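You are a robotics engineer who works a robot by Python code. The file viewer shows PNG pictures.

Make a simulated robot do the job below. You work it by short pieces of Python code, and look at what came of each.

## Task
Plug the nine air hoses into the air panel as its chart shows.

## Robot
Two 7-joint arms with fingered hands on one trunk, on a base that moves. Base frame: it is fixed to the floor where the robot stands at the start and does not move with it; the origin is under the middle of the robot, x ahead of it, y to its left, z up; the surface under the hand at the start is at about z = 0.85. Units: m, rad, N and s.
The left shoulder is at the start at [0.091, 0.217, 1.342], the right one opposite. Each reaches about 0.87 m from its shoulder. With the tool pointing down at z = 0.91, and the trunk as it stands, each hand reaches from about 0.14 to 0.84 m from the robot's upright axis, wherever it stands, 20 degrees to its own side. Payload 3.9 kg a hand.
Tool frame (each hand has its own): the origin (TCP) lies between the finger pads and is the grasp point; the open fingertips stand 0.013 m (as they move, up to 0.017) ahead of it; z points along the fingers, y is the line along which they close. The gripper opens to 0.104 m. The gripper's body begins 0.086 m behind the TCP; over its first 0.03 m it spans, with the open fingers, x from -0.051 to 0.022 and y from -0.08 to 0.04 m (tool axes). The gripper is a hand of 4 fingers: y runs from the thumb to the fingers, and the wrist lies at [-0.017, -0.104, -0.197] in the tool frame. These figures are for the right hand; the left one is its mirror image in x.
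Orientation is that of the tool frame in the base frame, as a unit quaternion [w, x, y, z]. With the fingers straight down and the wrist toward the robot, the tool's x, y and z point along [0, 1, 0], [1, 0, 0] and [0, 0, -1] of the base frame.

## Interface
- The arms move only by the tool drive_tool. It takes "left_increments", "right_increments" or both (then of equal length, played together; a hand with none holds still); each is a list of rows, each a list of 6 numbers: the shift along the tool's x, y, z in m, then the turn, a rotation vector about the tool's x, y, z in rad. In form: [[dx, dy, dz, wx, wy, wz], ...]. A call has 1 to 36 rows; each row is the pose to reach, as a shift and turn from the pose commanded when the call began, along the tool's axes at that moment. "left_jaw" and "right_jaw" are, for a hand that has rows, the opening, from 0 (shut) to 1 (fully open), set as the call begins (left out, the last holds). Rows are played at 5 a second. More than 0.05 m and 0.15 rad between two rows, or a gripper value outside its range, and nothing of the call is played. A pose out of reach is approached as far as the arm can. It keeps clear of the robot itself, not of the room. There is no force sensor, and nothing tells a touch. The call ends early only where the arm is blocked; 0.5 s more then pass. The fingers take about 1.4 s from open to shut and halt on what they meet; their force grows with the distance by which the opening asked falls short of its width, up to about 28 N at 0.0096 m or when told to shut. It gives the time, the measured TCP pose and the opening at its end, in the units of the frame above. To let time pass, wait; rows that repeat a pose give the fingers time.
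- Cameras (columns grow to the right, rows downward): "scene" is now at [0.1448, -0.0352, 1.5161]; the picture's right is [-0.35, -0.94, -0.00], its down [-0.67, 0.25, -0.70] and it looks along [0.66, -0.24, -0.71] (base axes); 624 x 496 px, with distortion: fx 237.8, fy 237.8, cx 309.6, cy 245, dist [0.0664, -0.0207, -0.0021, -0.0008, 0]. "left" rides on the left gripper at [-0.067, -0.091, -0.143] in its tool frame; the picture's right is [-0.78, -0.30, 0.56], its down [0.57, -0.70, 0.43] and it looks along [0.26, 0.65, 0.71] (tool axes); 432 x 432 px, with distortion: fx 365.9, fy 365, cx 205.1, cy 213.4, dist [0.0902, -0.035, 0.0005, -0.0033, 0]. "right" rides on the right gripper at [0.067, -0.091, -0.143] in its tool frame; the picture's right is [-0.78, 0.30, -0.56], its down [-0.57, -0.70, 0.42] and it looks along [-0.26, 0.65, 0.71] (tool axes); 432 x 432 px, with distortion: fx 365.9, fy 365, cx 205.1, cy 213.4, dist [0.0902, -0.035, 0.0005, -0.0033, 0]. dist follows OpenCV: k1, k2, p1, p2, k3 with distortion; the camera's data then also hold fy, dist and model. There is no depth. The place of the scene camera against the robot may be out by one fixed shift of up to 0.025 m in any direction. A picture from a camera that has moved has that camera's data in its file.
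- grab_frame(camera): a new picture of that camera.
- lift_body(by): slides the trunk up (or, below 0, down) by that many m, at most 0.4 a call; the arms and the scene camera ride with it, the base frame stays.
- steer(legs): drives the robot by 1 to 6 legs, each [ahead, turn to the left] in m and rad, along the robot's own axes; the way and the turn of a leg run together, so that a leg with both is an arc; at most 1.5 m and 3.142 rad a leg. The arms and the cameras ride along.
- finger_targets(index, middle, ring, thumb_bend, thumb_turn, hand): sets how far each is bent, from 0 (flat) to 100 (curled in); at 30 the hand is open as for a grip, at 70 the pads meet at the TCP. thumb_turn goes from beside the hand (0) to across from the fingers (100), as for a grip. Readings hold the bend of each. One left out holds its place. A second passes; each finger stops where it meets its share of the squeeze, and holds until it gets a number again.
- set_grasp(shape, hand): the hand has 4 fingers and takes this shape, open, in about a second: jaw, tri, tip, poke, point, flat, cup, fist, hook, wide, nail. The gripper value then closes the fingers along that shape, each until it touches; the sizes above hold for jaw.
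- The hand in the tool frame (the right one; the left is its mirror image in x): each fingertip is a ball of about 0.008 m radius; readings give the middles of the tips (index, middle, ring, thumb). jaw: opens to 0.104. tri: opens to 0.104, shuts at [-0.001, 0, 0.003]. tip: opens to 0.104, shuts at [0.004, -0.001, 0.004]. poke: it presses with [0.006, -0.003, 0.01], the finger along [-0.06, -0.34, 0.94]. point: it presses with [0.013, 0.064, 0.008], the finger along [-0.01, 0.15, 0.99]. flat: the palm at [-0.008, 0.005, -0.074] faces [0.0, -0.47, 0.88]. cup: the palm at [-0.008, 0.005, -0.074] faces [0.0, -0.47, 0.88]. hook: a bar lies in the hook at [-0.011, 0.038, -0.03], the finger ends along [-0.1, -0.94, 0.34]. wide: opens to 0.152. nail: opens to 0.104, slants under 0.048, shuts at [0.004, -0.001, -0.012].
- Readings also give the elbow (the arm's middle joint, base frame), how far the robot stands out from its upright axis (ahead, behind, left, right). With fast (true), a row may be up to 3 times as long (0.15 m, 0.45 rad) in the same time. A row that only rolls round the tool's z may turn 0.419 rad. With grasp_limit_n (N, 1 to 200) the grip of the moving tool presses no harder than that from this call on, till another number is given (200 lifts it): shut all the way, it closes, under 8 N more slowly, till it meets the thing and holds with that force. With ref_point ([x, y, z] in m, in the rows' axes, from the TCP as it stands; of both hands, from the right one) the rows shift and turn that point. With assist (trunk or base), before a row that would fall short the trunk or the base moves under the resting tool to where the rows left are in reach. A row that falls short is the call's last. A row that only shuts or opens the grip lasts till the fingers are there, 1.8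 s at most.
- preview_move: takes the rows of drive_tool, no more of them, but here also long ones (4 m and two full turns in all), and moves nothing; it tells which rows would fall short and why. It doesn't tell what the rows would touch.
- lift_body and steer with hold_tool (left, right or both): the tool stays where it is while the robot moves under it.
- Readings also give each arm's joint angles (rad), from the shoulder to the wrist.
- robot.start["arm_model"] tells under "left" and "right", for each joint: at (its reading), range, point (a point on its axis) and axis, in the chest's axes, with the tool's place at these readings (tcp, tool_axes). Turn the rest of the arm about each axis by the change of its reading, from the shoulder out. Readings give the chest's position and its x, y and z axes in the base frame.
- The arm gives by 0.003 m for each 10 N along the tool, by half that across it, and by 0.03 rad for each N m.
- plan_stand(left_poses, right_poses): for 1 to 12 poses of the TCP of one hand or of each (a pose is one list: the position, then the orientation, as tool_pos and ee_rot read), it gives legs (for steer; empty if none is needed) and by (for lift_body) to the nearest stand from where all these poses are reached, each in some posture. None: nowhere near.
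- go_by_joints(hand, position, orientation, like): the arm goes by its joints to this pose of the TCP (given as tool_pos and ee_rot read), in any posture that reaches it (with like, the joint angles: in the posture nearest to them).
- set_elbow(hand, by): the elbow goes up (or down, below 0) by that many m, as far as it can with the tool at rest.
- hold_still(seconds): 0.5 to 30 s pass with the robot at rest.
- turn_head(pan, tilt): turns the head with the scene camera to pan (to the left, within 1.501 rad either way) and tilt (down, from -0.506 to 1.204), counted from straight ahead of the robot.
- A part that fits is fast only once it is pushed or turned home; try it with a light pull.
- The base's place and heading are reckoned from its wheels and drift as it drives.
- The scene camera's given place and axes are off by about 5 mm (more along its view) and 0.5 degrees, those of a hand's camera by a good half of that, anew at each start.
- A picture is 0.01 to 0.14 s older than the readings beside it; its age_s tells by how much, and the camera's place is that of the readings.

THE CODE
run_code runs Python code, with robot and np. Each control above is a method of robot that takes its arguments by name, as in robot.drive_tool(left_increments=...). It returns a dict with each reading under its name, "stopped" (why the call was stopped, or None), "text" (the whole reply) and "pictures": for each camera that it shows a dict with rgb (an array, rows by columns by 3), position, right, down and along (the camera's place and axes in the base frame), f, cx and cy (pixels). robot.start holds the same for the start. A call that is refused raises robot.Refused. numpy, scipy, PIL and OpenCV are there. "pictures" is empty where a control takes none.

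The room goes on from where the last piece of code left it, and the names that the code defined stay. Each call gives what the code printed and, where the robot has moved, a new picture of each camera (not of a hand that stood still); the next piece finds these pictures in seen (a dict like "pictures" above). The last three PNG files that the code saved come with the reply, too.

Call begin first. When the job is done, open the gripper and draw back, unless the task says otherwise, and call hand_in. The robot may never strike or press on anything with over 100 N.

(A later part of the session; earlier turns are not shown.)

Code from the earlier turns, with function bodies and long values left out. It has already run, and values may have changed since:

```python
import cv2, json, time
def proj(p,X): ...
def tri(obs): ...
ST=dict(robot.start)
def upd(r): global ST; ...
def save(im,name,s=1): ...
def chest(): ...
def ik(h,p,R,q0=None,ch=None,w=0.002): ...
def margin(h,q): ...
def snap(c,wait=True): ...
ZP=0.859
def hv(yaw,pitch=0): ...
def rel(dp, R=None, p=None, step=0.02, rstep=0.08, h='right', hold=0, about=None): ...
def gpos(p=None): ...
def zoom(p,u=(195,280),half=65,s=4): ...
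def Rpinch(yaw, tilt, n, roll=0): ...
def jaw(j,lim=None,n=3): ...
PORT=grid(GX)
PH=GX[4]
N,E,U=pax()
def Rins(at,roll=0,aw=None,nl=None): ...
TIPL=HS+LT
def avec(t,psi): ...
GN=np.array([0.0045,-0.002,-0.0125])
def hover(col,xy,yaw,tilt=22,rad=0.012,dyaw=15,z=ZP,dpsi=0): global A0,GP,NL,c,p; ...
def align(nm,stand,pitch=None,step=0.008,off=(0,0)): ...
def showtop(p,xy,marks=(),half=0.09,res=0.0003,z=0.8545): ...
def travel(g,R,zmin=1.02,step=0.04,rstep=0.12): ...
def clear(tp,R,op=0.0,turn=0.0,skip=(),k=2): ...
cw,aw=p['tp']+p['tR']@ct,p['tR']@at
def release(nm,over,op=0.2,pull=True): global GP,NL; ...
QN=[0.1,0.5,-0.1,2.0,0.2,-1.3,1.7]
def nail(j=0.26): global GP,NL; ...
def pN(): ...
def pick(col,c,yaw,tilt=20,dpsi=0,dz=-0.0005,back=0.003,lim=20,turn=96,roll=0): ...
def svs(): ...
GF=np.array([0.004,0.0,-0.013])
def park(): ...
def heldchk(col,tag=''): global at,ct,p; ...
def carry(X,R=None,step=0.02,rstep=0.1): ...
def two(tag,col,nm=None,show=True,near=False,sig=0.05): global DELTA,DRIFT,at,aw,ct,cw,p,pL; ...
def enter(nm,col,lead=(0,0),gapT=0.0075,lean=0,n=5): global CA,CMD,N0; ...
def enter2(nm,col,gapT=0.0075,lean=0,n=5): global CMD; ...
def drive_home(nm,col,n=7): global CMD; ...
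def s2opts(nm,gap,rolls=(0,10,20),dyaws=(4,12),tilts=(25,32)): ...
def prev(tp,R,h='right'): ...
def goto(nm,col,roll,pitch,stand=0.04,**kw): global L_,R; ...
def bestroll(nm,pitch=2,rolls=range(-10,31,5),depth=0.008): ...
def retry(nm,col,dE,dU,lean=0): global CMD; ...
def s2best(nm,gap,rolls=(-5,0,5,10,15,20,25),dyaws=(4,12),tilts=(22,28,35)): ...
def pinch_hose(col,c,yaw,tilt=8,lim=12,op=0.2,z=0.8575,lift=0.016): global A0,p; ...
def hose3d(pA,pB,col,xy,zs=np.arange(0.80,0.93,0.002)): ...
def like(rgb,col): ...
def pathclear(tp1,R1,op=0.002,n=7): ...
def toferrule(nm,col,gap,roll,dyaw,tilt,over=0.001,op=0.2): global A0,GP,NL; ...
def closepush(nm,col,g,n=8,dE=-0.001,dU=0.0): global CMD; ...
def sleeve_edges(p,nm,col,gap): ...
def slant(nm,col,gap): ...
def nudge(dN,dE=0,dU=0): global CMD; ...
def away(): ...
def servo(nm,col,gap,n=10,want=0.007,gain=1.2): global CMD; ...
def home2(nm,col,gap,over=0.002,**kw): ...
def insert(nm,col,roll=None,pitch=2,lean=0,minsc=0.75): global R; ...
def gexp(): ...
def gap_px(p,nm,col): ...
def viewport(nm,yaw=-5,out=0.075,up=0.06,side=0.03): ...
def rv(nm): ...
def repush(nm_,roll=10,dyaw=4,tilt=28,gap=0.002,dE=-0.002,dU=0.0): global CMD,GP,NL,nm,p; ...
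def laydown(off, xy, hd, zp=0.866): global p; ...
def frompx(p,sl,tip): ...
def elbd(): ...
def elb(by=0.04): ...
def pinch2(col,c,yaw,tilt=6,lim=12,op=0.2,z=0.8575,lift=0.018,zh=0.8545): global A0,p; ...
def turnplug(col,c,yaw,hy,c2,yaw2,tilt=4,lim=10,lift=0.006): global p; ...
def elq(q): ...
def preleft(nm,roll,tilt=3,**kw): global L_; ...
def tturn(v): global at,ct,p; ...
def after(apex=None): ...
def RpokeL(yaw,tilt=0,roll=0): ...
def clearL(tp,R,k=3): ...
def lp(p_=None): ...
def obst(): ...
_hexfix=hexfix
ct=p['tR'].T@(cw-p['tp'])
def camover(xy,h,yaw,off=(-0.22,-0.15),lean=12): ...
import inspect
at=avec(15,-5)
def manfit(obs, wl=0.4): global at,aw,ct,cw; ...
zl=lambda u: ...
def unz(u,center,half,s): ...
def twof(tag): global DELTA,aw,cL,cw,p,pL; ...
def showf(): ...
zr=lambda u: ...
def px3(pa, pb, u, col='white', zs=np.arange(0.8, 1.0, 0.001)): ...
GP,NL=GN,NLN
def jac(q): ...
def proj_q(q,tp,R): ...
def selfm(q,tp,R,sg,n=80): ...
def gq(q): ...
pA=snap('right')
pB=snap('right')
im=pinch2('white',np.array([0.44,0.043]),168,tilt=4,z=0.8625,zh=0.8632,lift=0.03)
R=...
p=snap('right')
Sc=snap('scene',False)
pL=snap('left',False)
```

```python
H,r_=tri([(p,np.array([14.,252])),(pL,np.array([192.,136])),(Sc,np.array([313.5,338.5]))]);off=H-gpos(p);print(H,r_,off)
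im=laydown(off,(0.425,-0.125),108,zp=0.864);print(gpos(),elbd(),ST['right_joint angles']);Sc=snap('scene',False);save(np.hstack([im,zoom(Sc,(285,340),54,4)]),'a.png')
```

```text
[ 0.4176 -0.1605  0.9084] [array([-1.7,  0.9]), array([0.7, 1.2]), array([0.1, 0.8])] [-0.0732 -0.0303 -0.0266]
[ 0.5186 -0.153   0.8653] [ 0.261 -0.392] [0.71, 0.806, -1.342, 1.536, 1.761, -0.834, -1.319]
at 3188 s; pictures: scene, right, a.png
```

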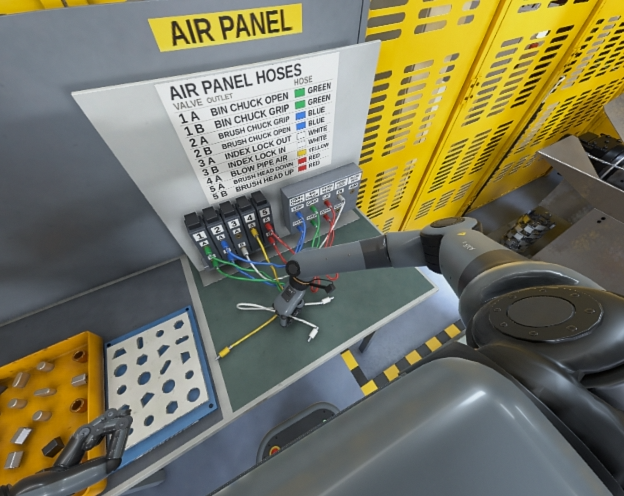

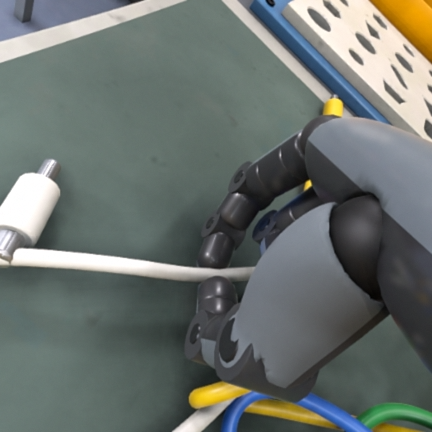

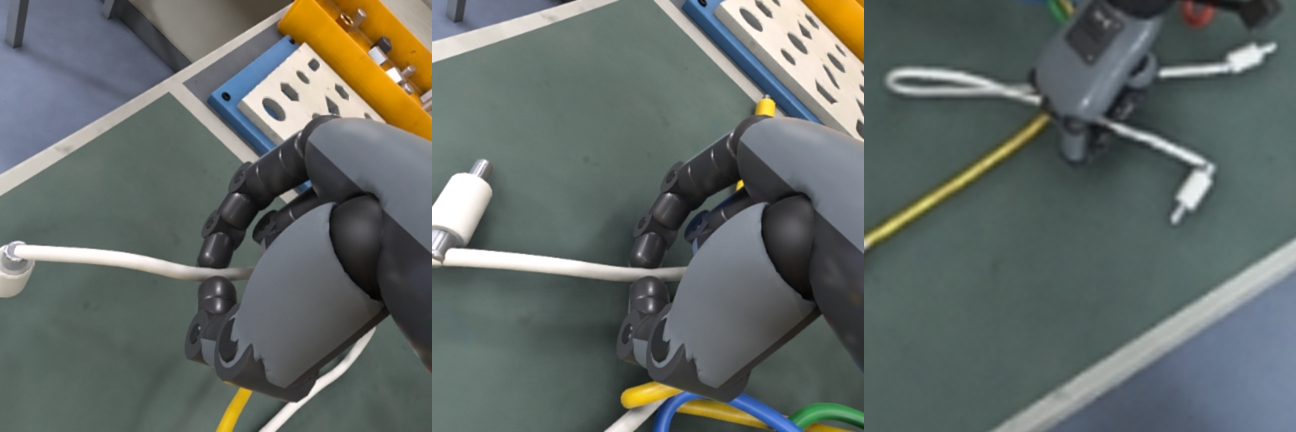

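```python
jaw(0.2,200);p=snap('right');o=[p['rgb']];rel([-0.005,0,0.03],step=0.008);p=snap('right');o.append(p['rgb']);rel([-0.02,0,0.07],step=0.02)
R,_=Rpinch(120,20,NL);rel(np.array([0.45,-0.2,0.97])-gpos(),R,about=GP,step=0.02,rstep=0.12);p=snap('right');o.append(p['rgb']);save(np.hstack(o),'a.png');print(elbd(),ST['right_joint angles'])
save(showtop(p,(0.45,-0.14),half=0.08),'b.png')
```

```text
[ 0.091 -0.5  ] [0.033, 1.333, -0.969, 2.238, 0.565, -0.431, 0.803]
at 3197 s; pictures: scene, right, a.png, b.png
```

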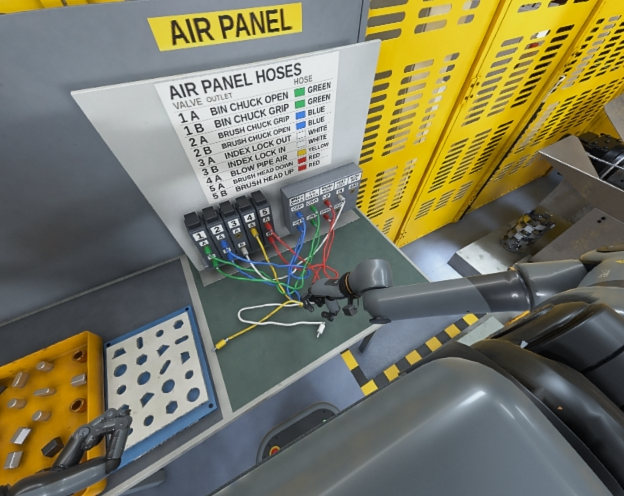

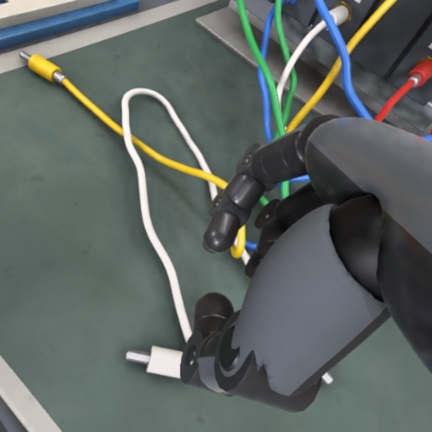

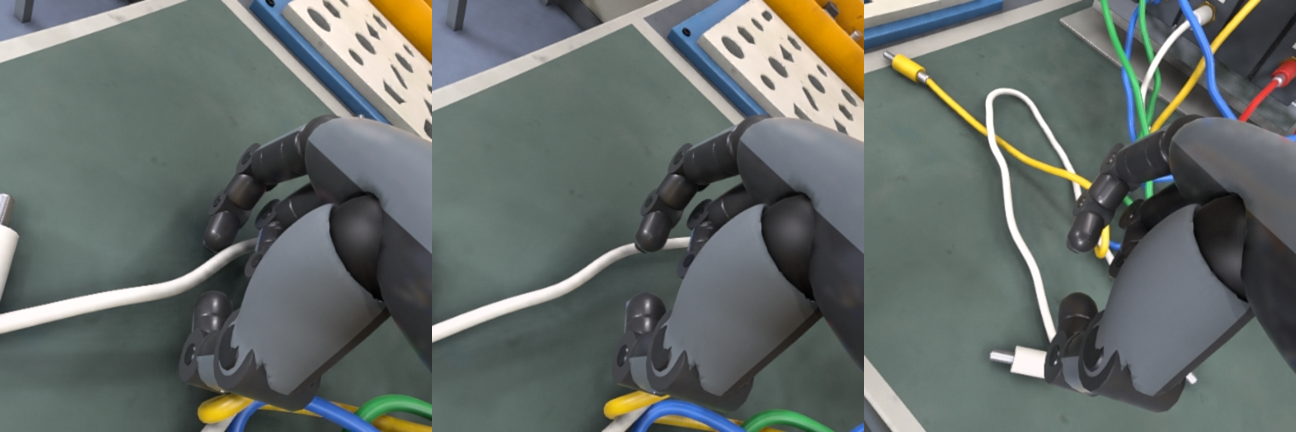

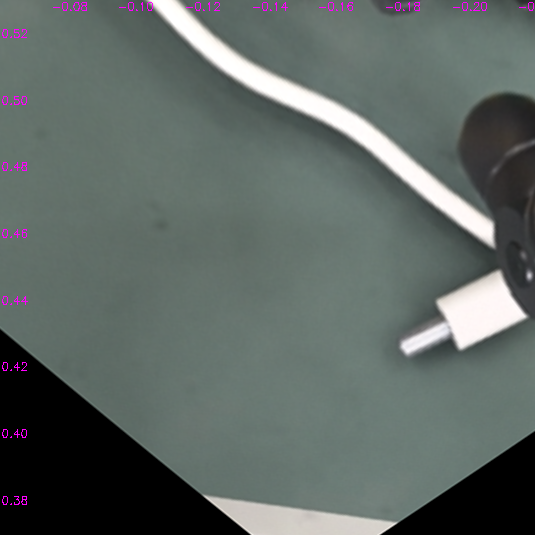

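```python
upd(robot.set_elbow(hand='right',by=-0.08));jaw(0.26,200,n=1)
c,yaw,sc_=hover('white',(0.437,-0.205),115,20,0.008,8,dpsi=15);print(elbd());save(showtop(p,c[:2],half=0.06,res=0.0002,marks=[c]),'a.png')
```

```text
hover [ 0.4377 -0.2058  0.859 ] 116.8 1.09 [-0.136, 1.031, -0.648, 1.991, 1.124, -0.628, -0.082]
[ 0.059 -0.463]
at 3202 s; pictures: scene, right, a.png
```

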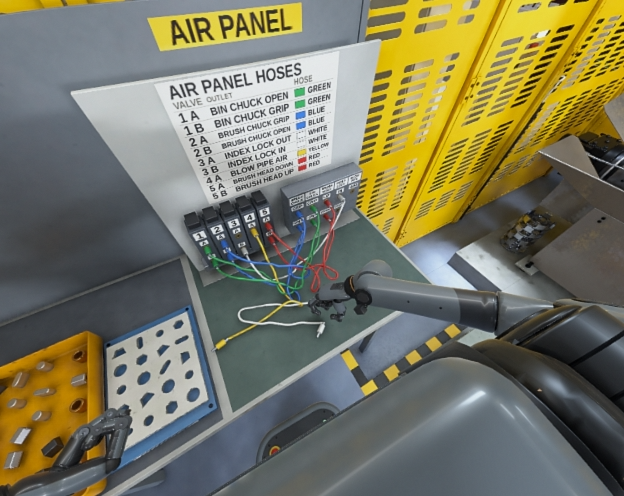

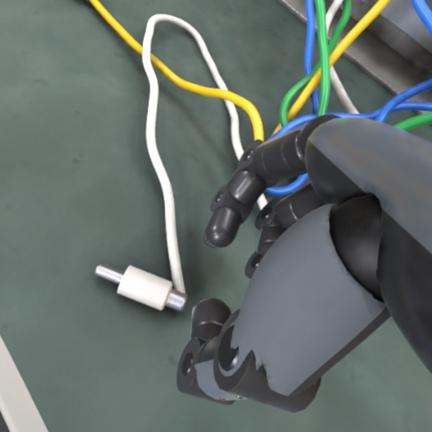

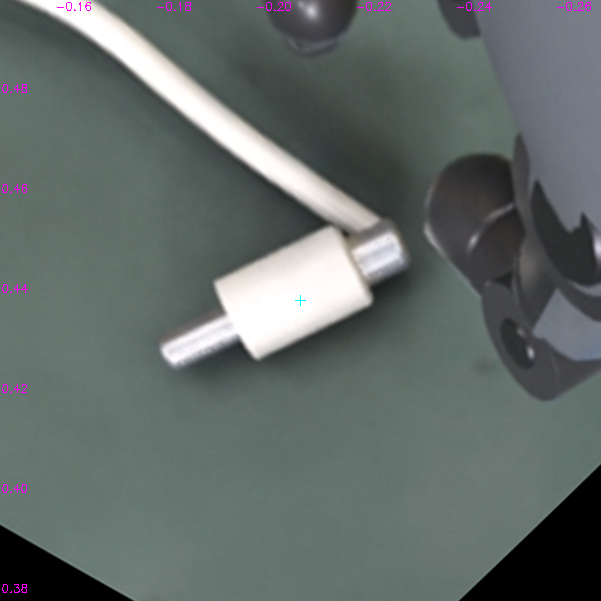

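```python
col='white';pick(col,c,yaw,20,15,back=0.003,lim=26,turn=98.6,dz=0.001);print(elbd())
```

```text
clear [(233.5, 'rMCP', '5B'), (238.5, 'rMCP', 'c1b')] 0.62
down 0.85 [-0.0041  0.0009  0.0022] [-0.119, 0.929, -0.733, 1.885, 1.061, -0.578, -0.143]
held 0.41 [ 14.4   0.8 -11.9] [-1.9 26.1] ahead 4.4 up -0.9 gap 27.6 0.0115
[ 0.008   0.0113 -0.0121  0.0139 -0.0156 -0.0133]
[ 0.057 -0.45 ]
at 3210 s; pictures: scene, right, a.png
```

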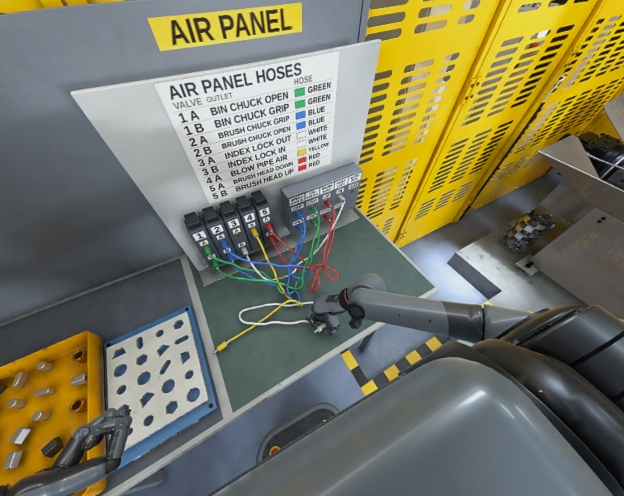

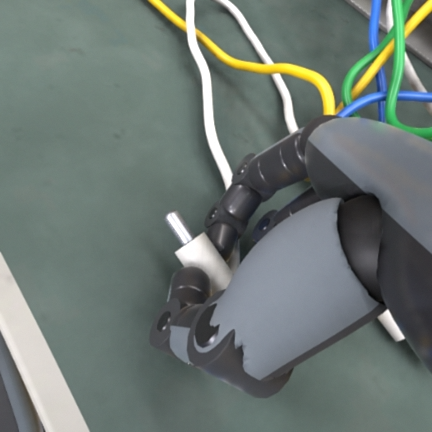

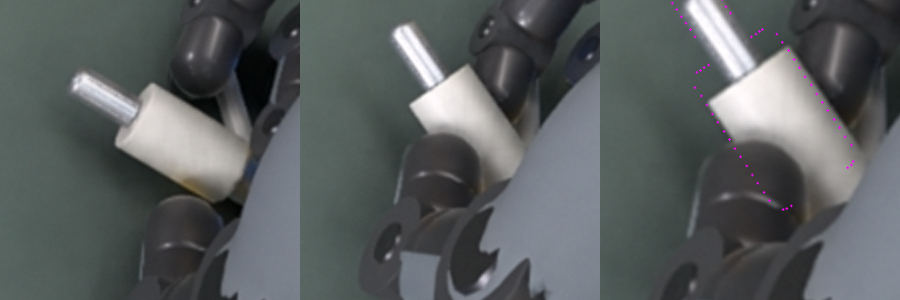

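```python
o=[tturn(99.3)];p=snap('right');pL=snap('left',False);save(np.hstack([zoom(p,(195,265),75,4),zoom(pL,proj(pL,gpos(p)),50,6)]),'a.png');print(gpos(p))
```

```text
held 0.71 [3.8 2.9] ahead -0.6 up -1.7 gap 25.6 0.0104 [ 0.008   0.0113 -0.0121  0.0055 -0.0142 -0.0132] [74.0, 100.0, 100.0, 50.0, 99.0]
[ 0.4354 -0.2077  0.8692]
at 3212 s; pictures: scene, a.png
```

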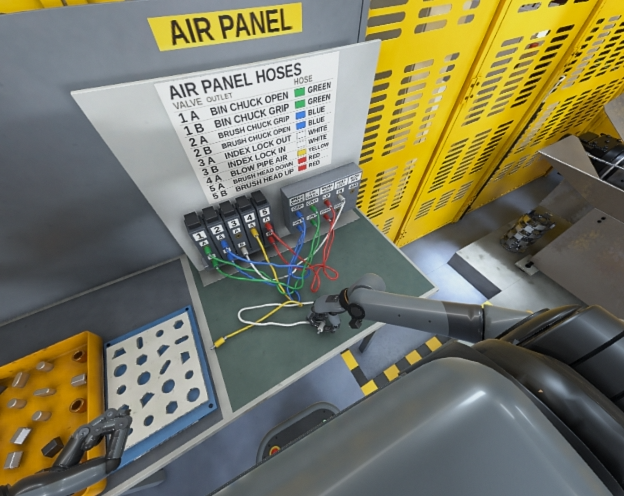

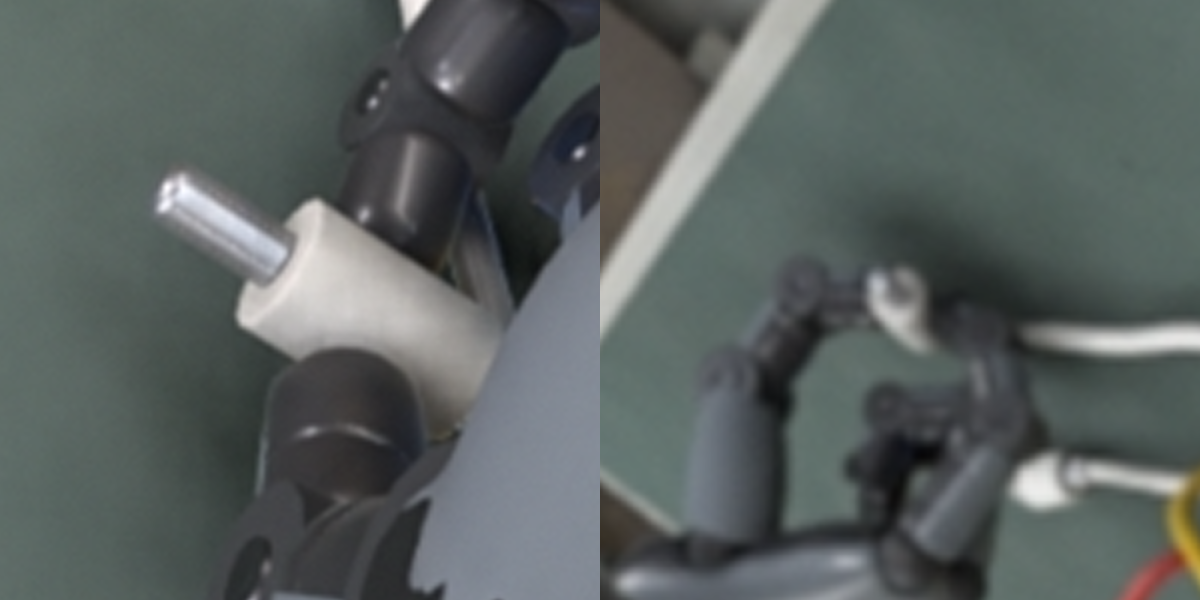

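```python
R=Rins(at,0,hv(152,0));carry([0.432,-0.205,0.872],R,step=0.006,rstep=0.08);o=[heldchk(col)]
R=Rins(at,0,hv(152,0));cw=p['tp']+p['tR']@ct;rel(np.array([0.432,-0.205,ZP+0.0012])-cw,R,p,about=ct,step=0.004)
nail(0.26);rel([0,0,0.02],step=0.008)
c,yaw,sc_=hover('white',(0.432,-0.205),152,20,0.012,15,dpsi=-8);print(elbd());save(showtop(p,c[:2],half=0.06,res=0.0002,marks=[c]),'a.png')
```

```text
held  3214.8 0.63 [5.6 4. ] ahead -0.6 up -1.4 gap 25.6 [ 0.428 -0.207  0.873]
hover [ 0.4246 -0.2067  0.859 ] 166.4 1.09 [0.061, 1.049, -0.775, 1.929, 1.326, -0.712, -0.326]
[ 0.104 -0.465]
at 3222 s; pictures: scene, right, a.png
```

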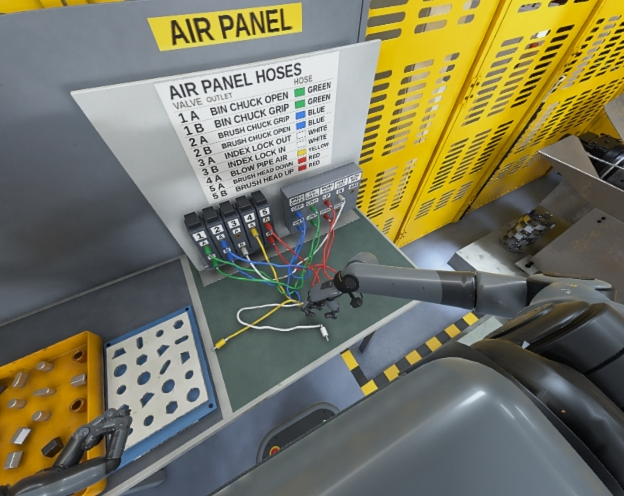

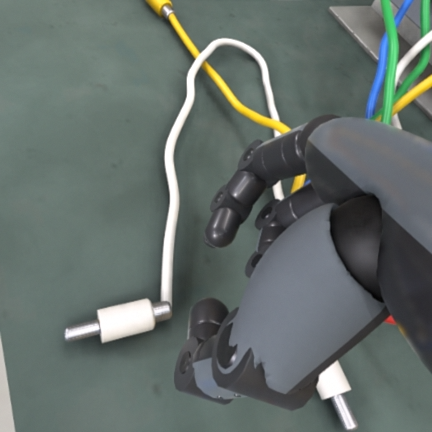

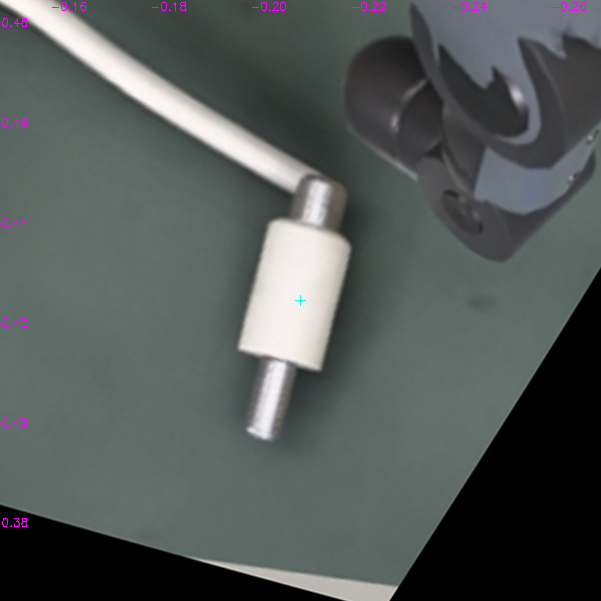

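```python
c,yaw,sc_=hover('white',c[:2],yaw,20,0.003,5,dpsi=-4)
pick(col,c,yaw,20,-4,back=0.003,lim=26,turn=98.6,dz=0.0006);print(elbd())
```

```text
hover [ 0.426  -0.2066  0.859 ] 166.5 1.09 [0.192, 1.012, -0.817, 1.848, 1.51, -0.92, -0.663]
clear [(227.7, 'wrist2', 'c1t'), (227.9, 'wrist2', 'c2t')] 0.74
down 0.76 [-0.0039 -0.0001  0.0008] [0.141, 0.955, -0.864, 1.77, 1.471, -0.853, -0.737]
held 0.8 [10.4 -3.3 -8.1] [16.6  0.9] ahead 3.6 up -2.5 gap 26.1 0.0113
[ 0.0077  0.0088 -0.0104  0.0077 -0.0172 -0.0127]
[ 0.123 -0.448]
at 3232 s; pictures: scene, right, a.png
```

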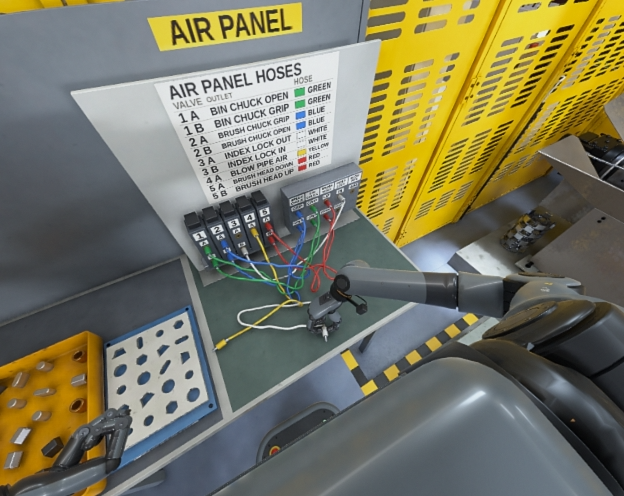

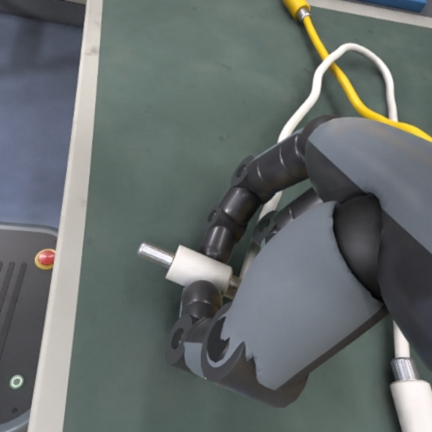

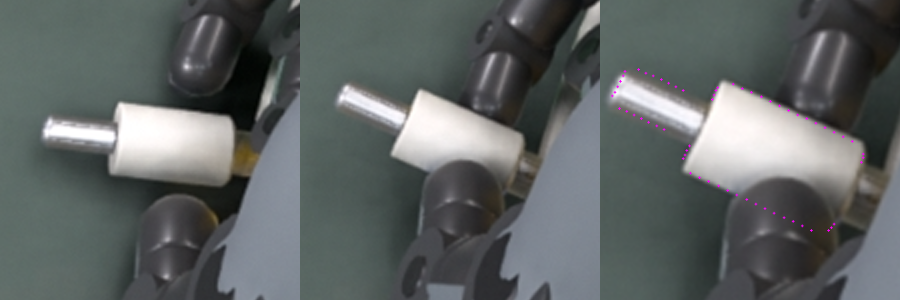

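```python
nm,vs,ims='3A',[],[]
roll=bestroll(nm,rolls=range(-6,19,3));print(roll)
R=Rins(at,roll,hv(np.degrees(PH),2));tp=PORT[nm]-N*0.02-R@(ct+TIPL*at);q,e=ik('right',tp,R,q0=QN);print(q.round(2),e,margin('right',q),elq(q))
ch=chest();q,e=ik('right',tp,R,q0=QN,ch=(ch[0]-[0,0,0.06],ch[1]));print(q.round(2),e,margin('right',q))
for g,yw in(((0.44,-0.15,0.96),150),((0.47,-0.07,1.02),110),((0.54,-0.03,1.07),65),((0.61,-0.07,1.09),25),((0.66,-0.125,1.08),-8)):
    R=Rins(at,5,hv(yw,0));q,e=ik('right',np.array(g)-R@ct,R,q0=QN);print(q.round(2),round(e,4),round(margin('right',q),2),elq(q))
rel([0,0.08,0.03],h='left')
```

```text
[((-2.6, 'thIP', '2A'), -6), ((-1.7, 'thIP', '2A'), -3), ((-0.5, 'thIP', '2A'), 0), ((0.8, 'thIP', '2A'), 3), ((2.4, 'thIP', '2A'), 6), ((2.2, 'ixDIP', '4A'), 9), ((1.7, 'ixDIP', '4A'), 12), ((1.4, 'ixPIP', '4A'), 15), ((-0.9, 'ixPIP', '4A'), 18)]
6
[ 0.62 -0.05 -0.67  1.11 -0.27 -1.74  2.33] 1.441788125245362e-05 0.26540257170078263 [ 0.252 -0.172  1.182]
[ 0.63 -0.09 -0.57  1.23 -0.36 -1.86  2.21] 1.791146104272395e-05 0.1481537261281929
[ 0.18  1.03 -0.83  2.12  1.3  -0.94 -0.42] 0.0 0.39 [ 0.133 -0.461  1.247]
[-0.09  0.72 -0.77  2.34  0.42 -1.07  0.52] 0.0 0.17 [ 0.063 -0.402  1.175]
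[-0.08  0.2  -0.89  2.18 -0.34 -1.48  1.16] 0.0 0.33 [ 0.063 -0.26   1.118]
[ 0.11 -0.06 -0.78  1.87 -0.61 -1.78  1.64] 0.0 0.23 [ 0.122 -0.186  1.123]
[ 0.34 -0.19 -0.57  1.51 -0.64 -1.95  2.07] 0.0 0.05 [ 0.182 -0.148  1.148]
at 3234 s; pictures: scene, left
```

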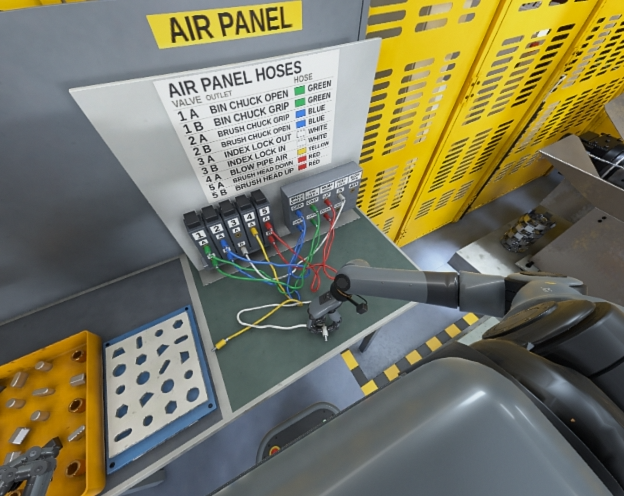

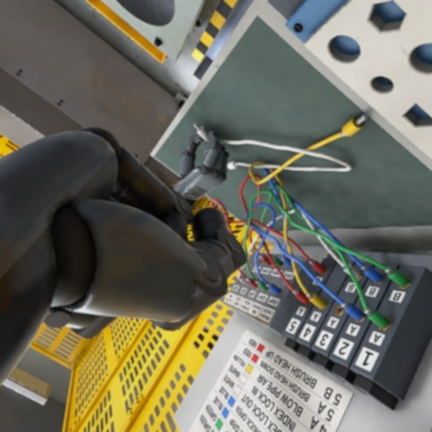

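```python
o=[]
carry([0.43,-0.19,0.93],Rins(at,3,hv(160,0)),step=0.012)
upd(robot.lift_body(by=0.045,hold_tool='right'));print(chest()[0])
for g,yw in(((0.45,-0.13,0.98),135),((0.49,-0.07,1.02),100),((0.55,-0.04,1.06),60),((0.61,-0.07,1.08),25)):
    carry(g,Rins(at,5,hv(yw,0)),step=0.012,rstep=0.09);o.append(heldchk(col));print(ST['right_joint angles'],elbd())
    if elbd()[1]>-0.3 and elbd()[0]<0.14: upd(robot.set_elbow(hand='right',by=0.04));print('elbow',elbd())
save(np.hstack(o),'a.png');pL=snap('left');save(cv2.resize(pL['rgb'],None,fx=2,fy=2,interpolation=cv2.INTER_CUBIC),'b.png')
```

```text
[0.1371 0.0416 1.4455]
held  3239.0 0.79 [17.3  0.7] ahead 4.2 up -2.3 gap 26.5 [ 0.45  -0.134  0.983]
[0.075, 0.967, -0.84, 2.122, 1.025, -0.819, -0.124] [ 0.109 -0.453]
held  3241.4 0.79 [19.  2.] ahead 4.3 up -2.5 gap 26.5 [ 0.488 -0.074  1.024]
[-0.143, 0.607, -0.785, 2.199, 0.237, -1.002, 0.635] [ 0.048 -0.376]
held  3244.1 0.62 [18.1  1.6] ahead 4.0 up -2.3 gap 26.5 [ 0.547 -0.043  1.062]
[-0.15, 0.208, -0.852, 2.056, -0.387, -1.285, 1.25] [ 0.041 -0.263]
elbow [ 0.137 -0.356]
held  3247.7 0.74 [13.9 -2.8] ahead 3.4 up -1.6 gap 26.5 [ 0.606 -0.068  1.083]
[0.253, 0.234, -0.972, 1.862, -0.318, -1.749, 1.986] [ 0.161 -0.265]
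at 3248 s; pictures: scene, right, left, a.png, b.png
```

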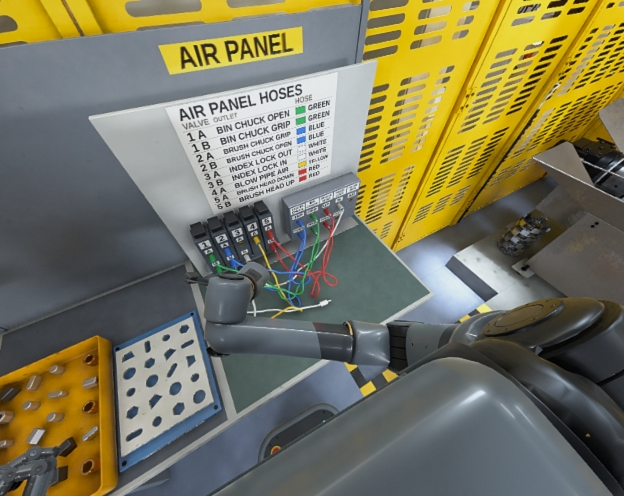

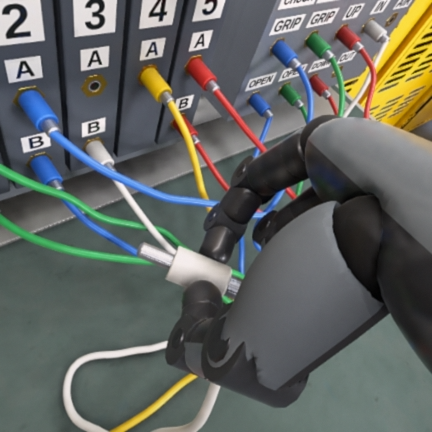

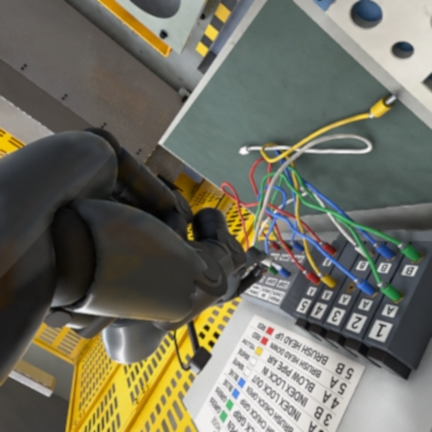

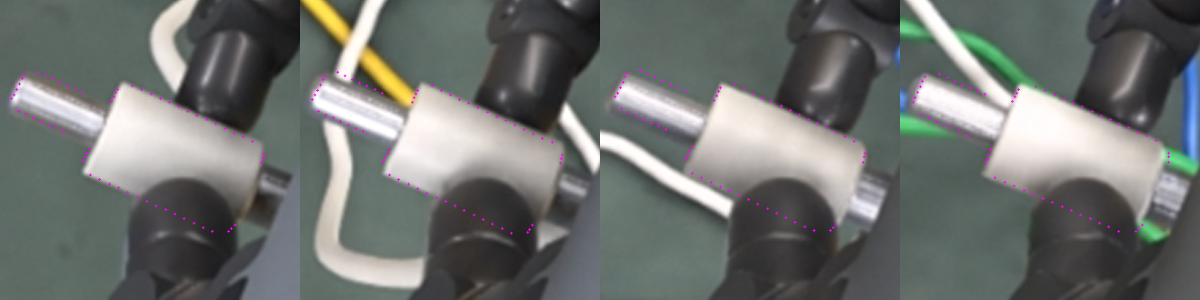

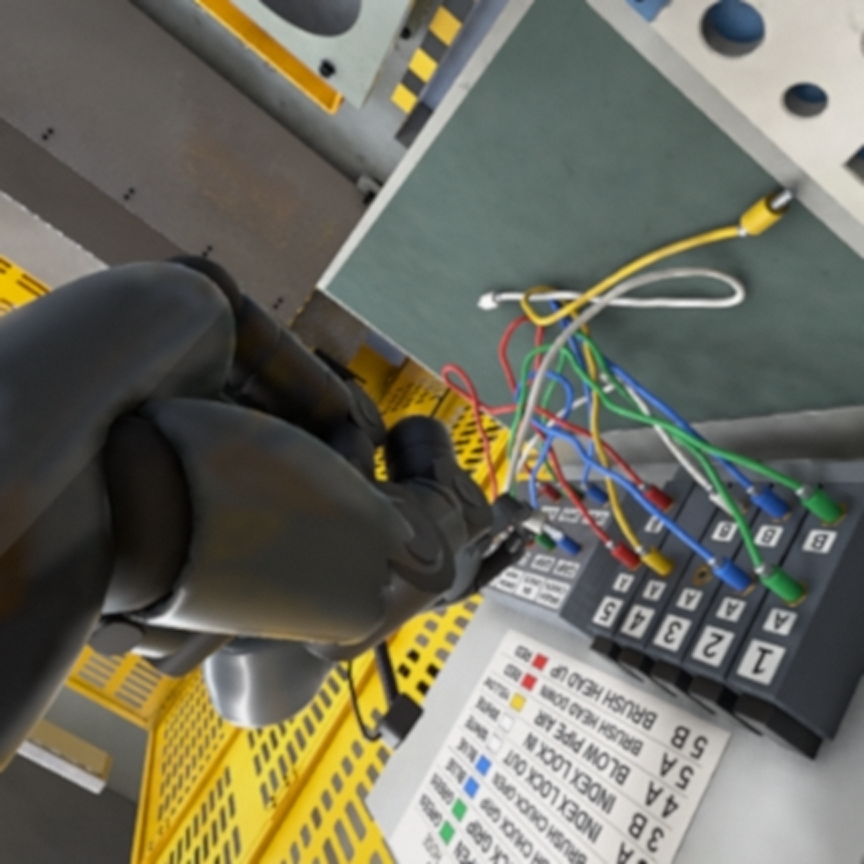

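```python
at=avec(17,0.5)
for roll_ in(0,4,8,12,16):
  for dyaw in(-8,0,8):
    for tilt in(15,25,35):
        R,_=Rpinch(np.degrees(PH)+dyaw,tilt,[0.0085,0.025,0.0008],roll_)
        a=clear(PORT[nm]-N*0.030-R@GN,R,0,0,k=2);b=clear(PORT[nm]-N*(0.007+0.033)-R@GN,R,0.002,0,k=1)
        if a[0][0]>2: q,e=ik('right',PORT[nm]-N*0.036-R@GN,R);print(roll_,dyaw,tilt,a,b,round(margin('right',q),2))
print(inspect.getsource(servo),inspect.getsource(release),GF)
```

```text
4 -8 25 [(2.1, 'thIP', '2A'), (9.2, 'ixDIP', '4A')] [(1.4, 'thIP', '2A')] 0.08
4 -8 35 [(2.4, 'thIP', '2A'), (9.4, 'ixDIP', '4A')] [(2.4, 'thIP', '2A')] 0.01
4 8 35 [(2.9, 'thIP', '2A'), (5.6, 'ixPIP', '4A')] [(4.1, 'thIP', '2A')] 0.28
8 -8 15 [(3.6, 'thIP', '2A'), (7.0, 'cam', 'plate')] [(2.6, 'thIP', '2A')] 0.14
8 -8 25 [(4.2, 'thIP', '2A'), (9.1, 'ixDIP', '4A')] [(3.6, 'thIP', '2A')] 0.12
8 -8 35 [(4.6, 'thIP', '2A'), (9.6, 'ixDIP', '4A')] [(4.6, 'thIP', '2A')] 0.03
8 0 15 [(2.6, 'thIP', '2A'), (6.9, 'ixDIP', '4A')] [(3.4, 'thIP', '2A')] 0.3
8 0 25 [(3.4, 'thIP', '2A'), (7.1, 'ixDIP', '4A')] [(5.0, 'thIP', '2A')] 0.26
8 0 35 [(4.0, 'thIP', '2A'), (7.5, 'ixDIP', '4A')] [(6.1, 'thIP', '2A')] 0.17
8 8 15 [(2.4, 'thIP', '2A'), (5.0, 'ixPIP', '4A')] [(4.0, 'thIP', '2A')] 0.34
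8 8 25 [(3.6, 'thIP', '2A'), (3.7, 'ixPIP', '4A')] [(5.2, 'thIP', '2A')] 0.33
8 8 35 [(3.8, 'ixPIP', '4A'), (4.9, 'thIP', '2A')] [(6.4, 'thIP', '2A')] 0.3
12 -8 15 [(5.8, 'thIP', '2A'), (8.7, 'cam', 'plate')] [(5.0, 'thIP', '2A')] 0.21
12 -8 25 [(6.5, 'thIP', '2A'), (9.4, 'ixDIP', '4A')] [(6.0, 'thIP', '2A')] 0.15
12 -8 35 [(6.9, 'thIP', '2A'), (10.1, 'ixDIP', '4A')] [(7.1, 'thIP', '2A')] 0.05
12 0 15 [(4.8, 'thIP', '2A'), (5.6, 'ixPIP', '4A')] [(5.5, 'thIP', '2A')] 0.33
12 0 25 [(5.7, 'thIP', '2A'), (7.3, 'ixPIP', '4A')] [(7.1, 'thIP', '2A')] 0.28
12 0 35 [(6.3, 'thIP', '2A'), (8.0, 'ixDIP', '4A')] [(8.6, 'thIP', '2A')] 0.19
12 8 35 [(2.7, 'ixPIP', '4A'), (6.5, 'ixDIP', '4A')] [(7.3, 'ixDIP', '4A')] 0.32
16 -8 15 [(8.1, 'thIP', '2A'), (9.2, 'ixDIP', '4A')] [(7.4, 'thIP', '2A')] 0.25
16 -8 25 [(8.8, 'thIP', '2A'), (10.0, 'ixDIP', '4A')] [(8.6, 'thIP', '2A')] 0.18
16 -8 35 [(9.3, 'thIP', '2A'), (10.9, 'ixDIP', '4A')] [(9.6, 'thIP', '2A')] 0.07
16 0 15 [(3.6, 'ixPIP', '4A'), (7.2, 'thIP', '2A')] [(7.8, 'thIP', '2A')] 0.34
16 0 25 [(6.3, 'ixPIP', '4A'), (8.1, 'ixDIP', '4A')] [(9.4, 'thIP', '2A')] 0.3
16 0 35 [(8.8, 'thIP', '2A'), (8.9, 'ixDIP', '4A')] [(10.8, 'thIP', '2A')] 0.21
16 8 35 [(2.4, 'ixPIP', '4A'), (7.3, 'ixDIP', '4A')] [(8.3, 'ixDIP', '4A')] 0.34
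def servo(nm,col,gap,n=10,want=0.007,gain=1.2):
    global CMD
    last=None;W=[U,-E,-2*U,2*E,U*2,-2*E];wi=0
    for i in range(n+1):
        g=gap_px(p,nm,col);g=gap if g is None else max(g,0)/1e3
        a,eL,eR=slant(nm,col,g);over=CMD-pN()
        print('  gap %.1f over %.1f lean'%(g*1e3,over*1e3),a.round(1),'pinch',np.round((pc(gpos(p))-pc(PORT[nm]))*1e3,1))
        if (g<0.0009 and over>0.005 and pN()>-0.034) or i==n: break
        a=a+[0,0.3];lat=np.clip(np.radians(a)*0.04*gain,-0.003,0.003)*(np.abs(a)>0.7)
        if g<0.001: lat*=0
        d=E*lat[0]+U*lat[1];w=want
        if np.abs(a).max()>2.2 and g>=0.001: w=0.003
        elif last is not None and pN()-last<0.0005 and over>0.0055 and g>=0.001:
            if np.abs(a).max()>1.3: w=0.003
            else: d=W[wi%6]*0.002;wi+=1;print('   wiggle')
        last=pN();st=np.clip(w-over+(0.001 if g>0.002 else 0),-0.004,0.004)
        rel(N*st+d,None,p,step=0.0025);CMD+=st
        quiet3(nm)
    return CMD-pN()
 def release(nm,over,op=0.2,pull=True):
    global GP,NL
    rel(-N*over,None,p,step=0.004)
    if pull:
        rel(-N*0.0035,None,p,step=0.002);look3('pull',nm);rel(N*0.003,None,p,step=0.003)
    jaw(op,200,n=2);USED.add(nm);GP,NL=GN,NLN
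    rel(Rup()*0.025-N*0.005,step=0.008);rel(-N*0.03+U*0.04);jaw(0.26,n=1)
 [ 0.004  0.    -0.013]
at 3248 s; pictures: none, as the robot has not moved
```

```python
roll=7
carry([0.66,-0.115,1.07],Rins(at,roll,hv(5,1)),step=0.012,rstep=0.09);print(ST['right_joint angles'],elbd())
R=Rins(at,roll,hv(np.degrees(PH),2));carry(PORT[nm]-N*0.075+U*0.03,R,step=0.01,rstep=0.08);o=[heldchk(col)];print(ST['right_joint angles'],elbd());at=avec(17,0.5)
s=goto(nm,col,roll,2,stand=0.032,els=(17,24),azs=(8,13,18),dists=(0.30,0.34,0.38,0.43));print(s,elbd())
if s: cL=proj(pL,cw+0.012*aw);showf()
```

```text
[0.354, 0.105, -0.815, 1.599, -0.304, -1.82, 2.18] [ 0.192 -0.227]
held  3252.4 0.72 [20.   0.3] ahead 4.1 up -2.2 gap 26.5 [ 0.711 -0.133  1.053]
[0.52, -0.003, -0.721, 1.255, -0.265, -1.772, 2.372] [ 0.233 -0.189]
clear at 8mm [(2.6, 'ixDIP', '4A'), (2.9, 'thIP', '2A'), (7.9, 'ixPIP', '4A')] margin 0.34
(0.3, 13, 17, 200) [0.063 0.068 0.042] 1.01 [ 0.29  0.61 -0.68  1.24 -0.89  0.84 -1.57]
(0.3, 8, 17, 200) [0.058 0.065 0.049] 1.03 [ 0.39  0.63 -0.75  1.13 -0.8   0.96 -1.63]
left direct [0.063 0.068 0.042]
mv err [ 0.0032 -0.0001 -0.0003] 0.006 ["left joints allow a turn about the tool's z of: [1.222, -1.047]", 'trunk travel left (down, up): [-0.901, 0.039]']
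standoff 3257.1 0 0 tip [-32.2  -1.4   0.1] dir [1.  0.9] sc 1.13 [18.2 -0.8] ahead 3.8 up -1.4 gap 26.5 drift [-1.3  0.4]
[0.574, -0.038, -0.724, 1.072, -0.246, -1.67, 2.419]
1.1294403076171875 [ 0.243 -0.177]
at 3257 s; pictures: scene, right, left, a.png
```

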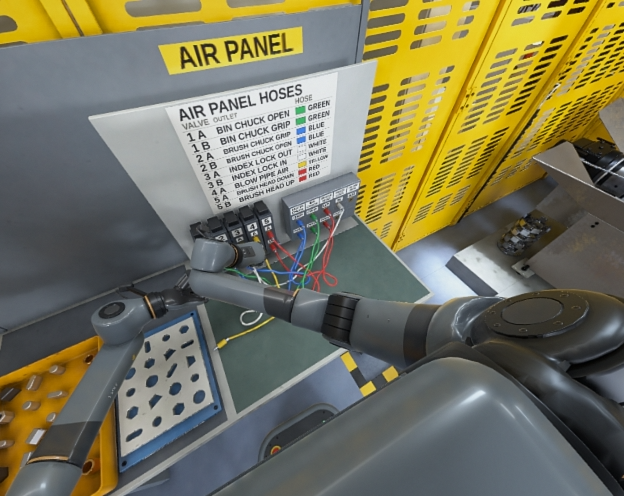

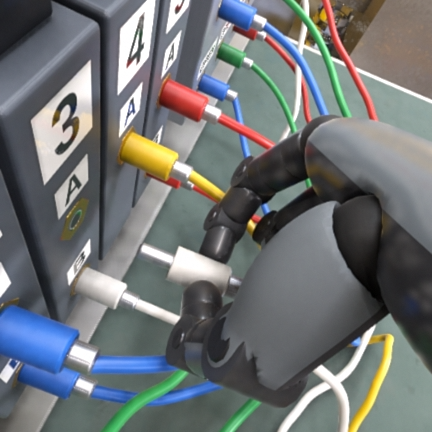

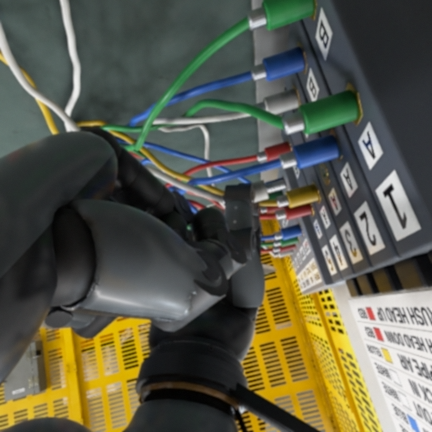

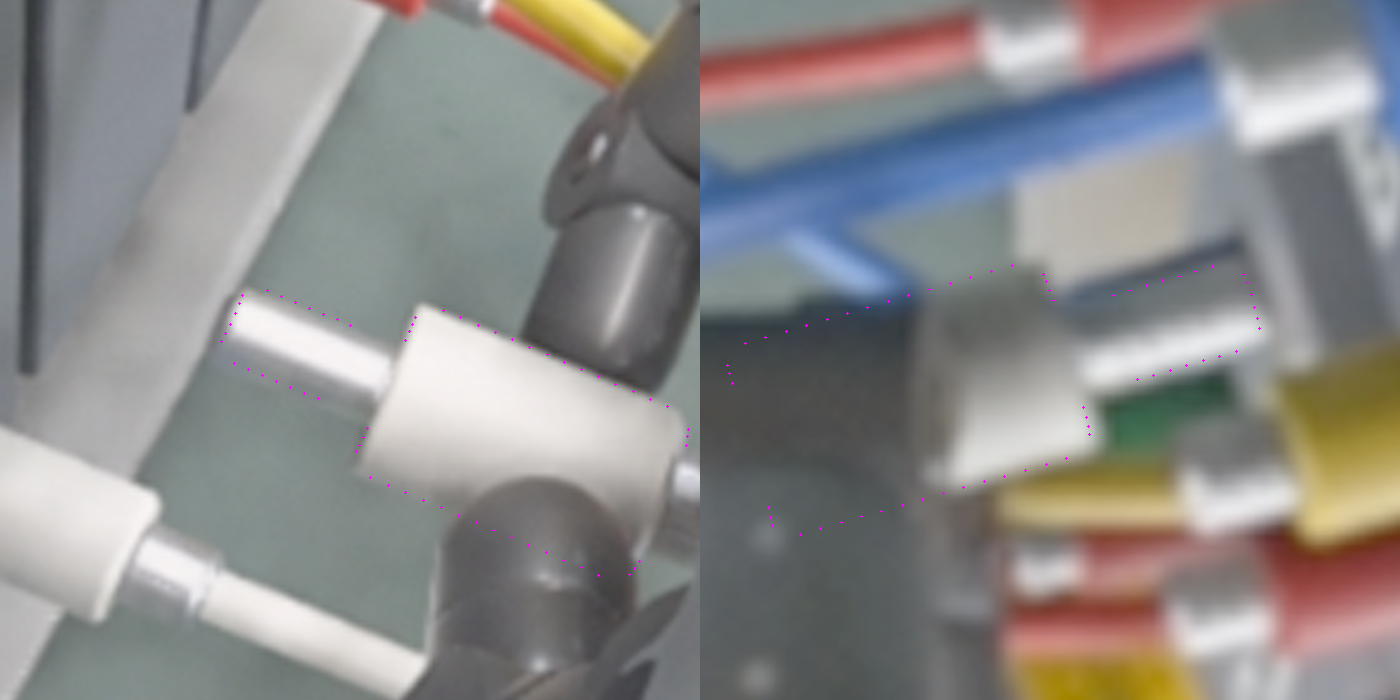

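```python
upd(robot.set_elbow(hand='right',by=0.02));print(ST['right_joint angles'],elbd());p=snap('right');cw=p['tp']+p['tR']@ct;aw=p['tR']@at
R=Rins(at,roll,hv(np.degrees(PH),1));print(clear(PORT[nm]+N*0.008-R@(ct+TIPL*at),R,0,0.008,k=4))
rel(PORT[nm]-N*0.012-(cw+TIPL*aw),R,p,about=ct+TIPL*at,step=0.008);twof('near')
```

```text
[0.682, 0.119, -0.972, 1.145, 0.058, -1.71, 2.583] [ 0.271 -0.21 ]
[(2.0, 'ixDIP', '4A'), (3.0, 'thIP', '2A'), (7.8, 'ixPIP', '4A'), (12.7, 'midPIP', '4A')]
near -0.1 None tip [-11.5   0.3   0.6] dir [0.4 0.9] [ 0.   0.1 -0. ] [ 0.0077  0.0088 -0.0104  0.0065 -0.0176 -0.0129]
at 3260 s; pictures: scene, right, a.png
```

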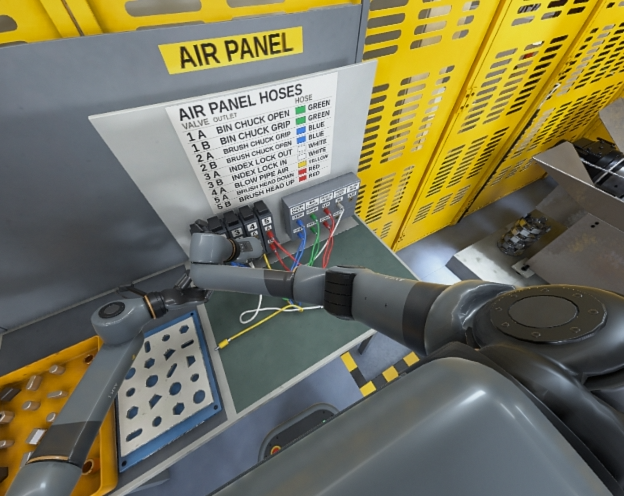

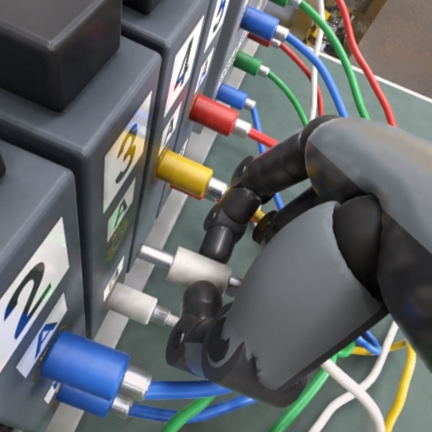

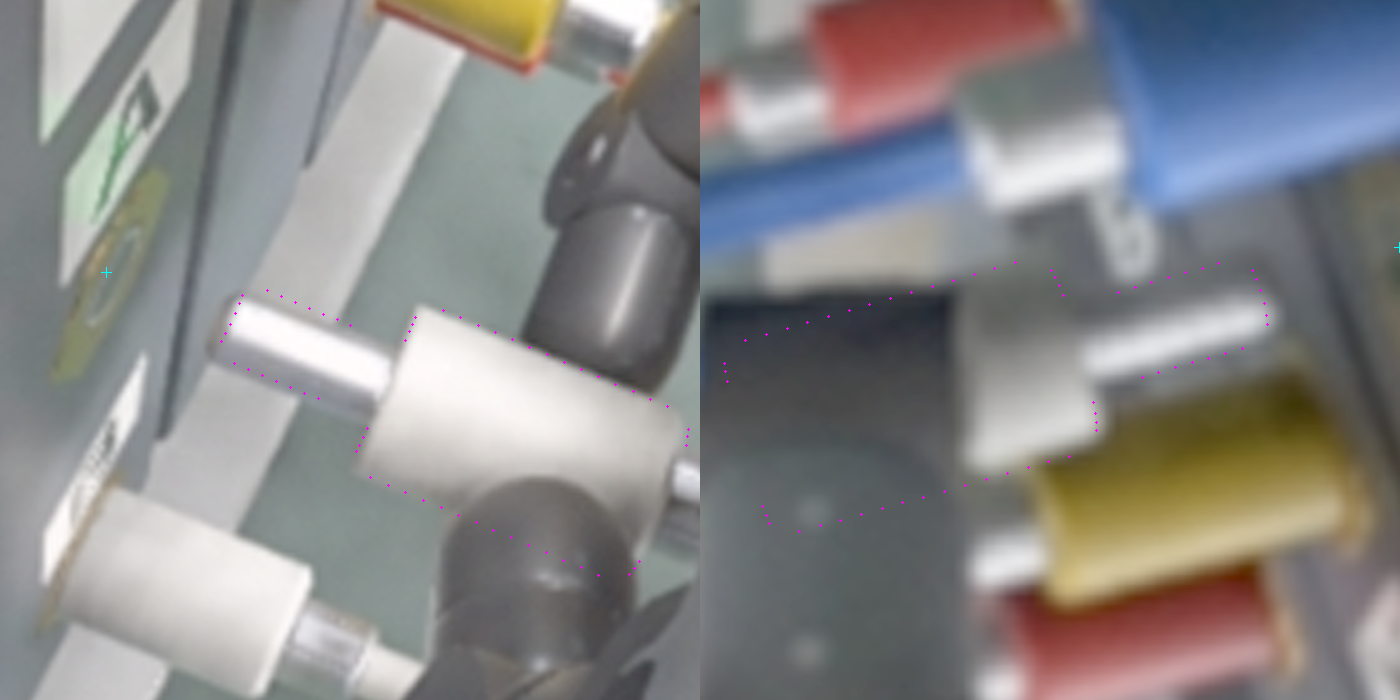

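```python
hexfix=lambda p_,nm_:(p_,None)
s=two('near',col,nm,near=True,show=False);align(nm,0.0045,None,0.005);s=two('mouth',col,nm,near=True,show=False);hexfix=_hexfix
cL=proj(pL,cw+0.016*aw);showf();vs=[];svs();save(vs[-1],'b.png')
```

```text
near 3260.9 None None tip [-11.4   0.   -0.1] dir [1.7 0.8] sc 1.09 [18.4 -2.1] ahead 3.8 up -2.0 gap 26.5 drift [-0.5 -0.7]
mouth 3262.1 None None tip [-4.2 -1.3  0.4] dir [2.9 2.1] sc 1.04 [17.2 -3.3] ahead 3.6 up -1.8 gap 26.5 drift [-0.6  1. ]
at 3262 s; pictures: scene, right, a.png, b.png
```

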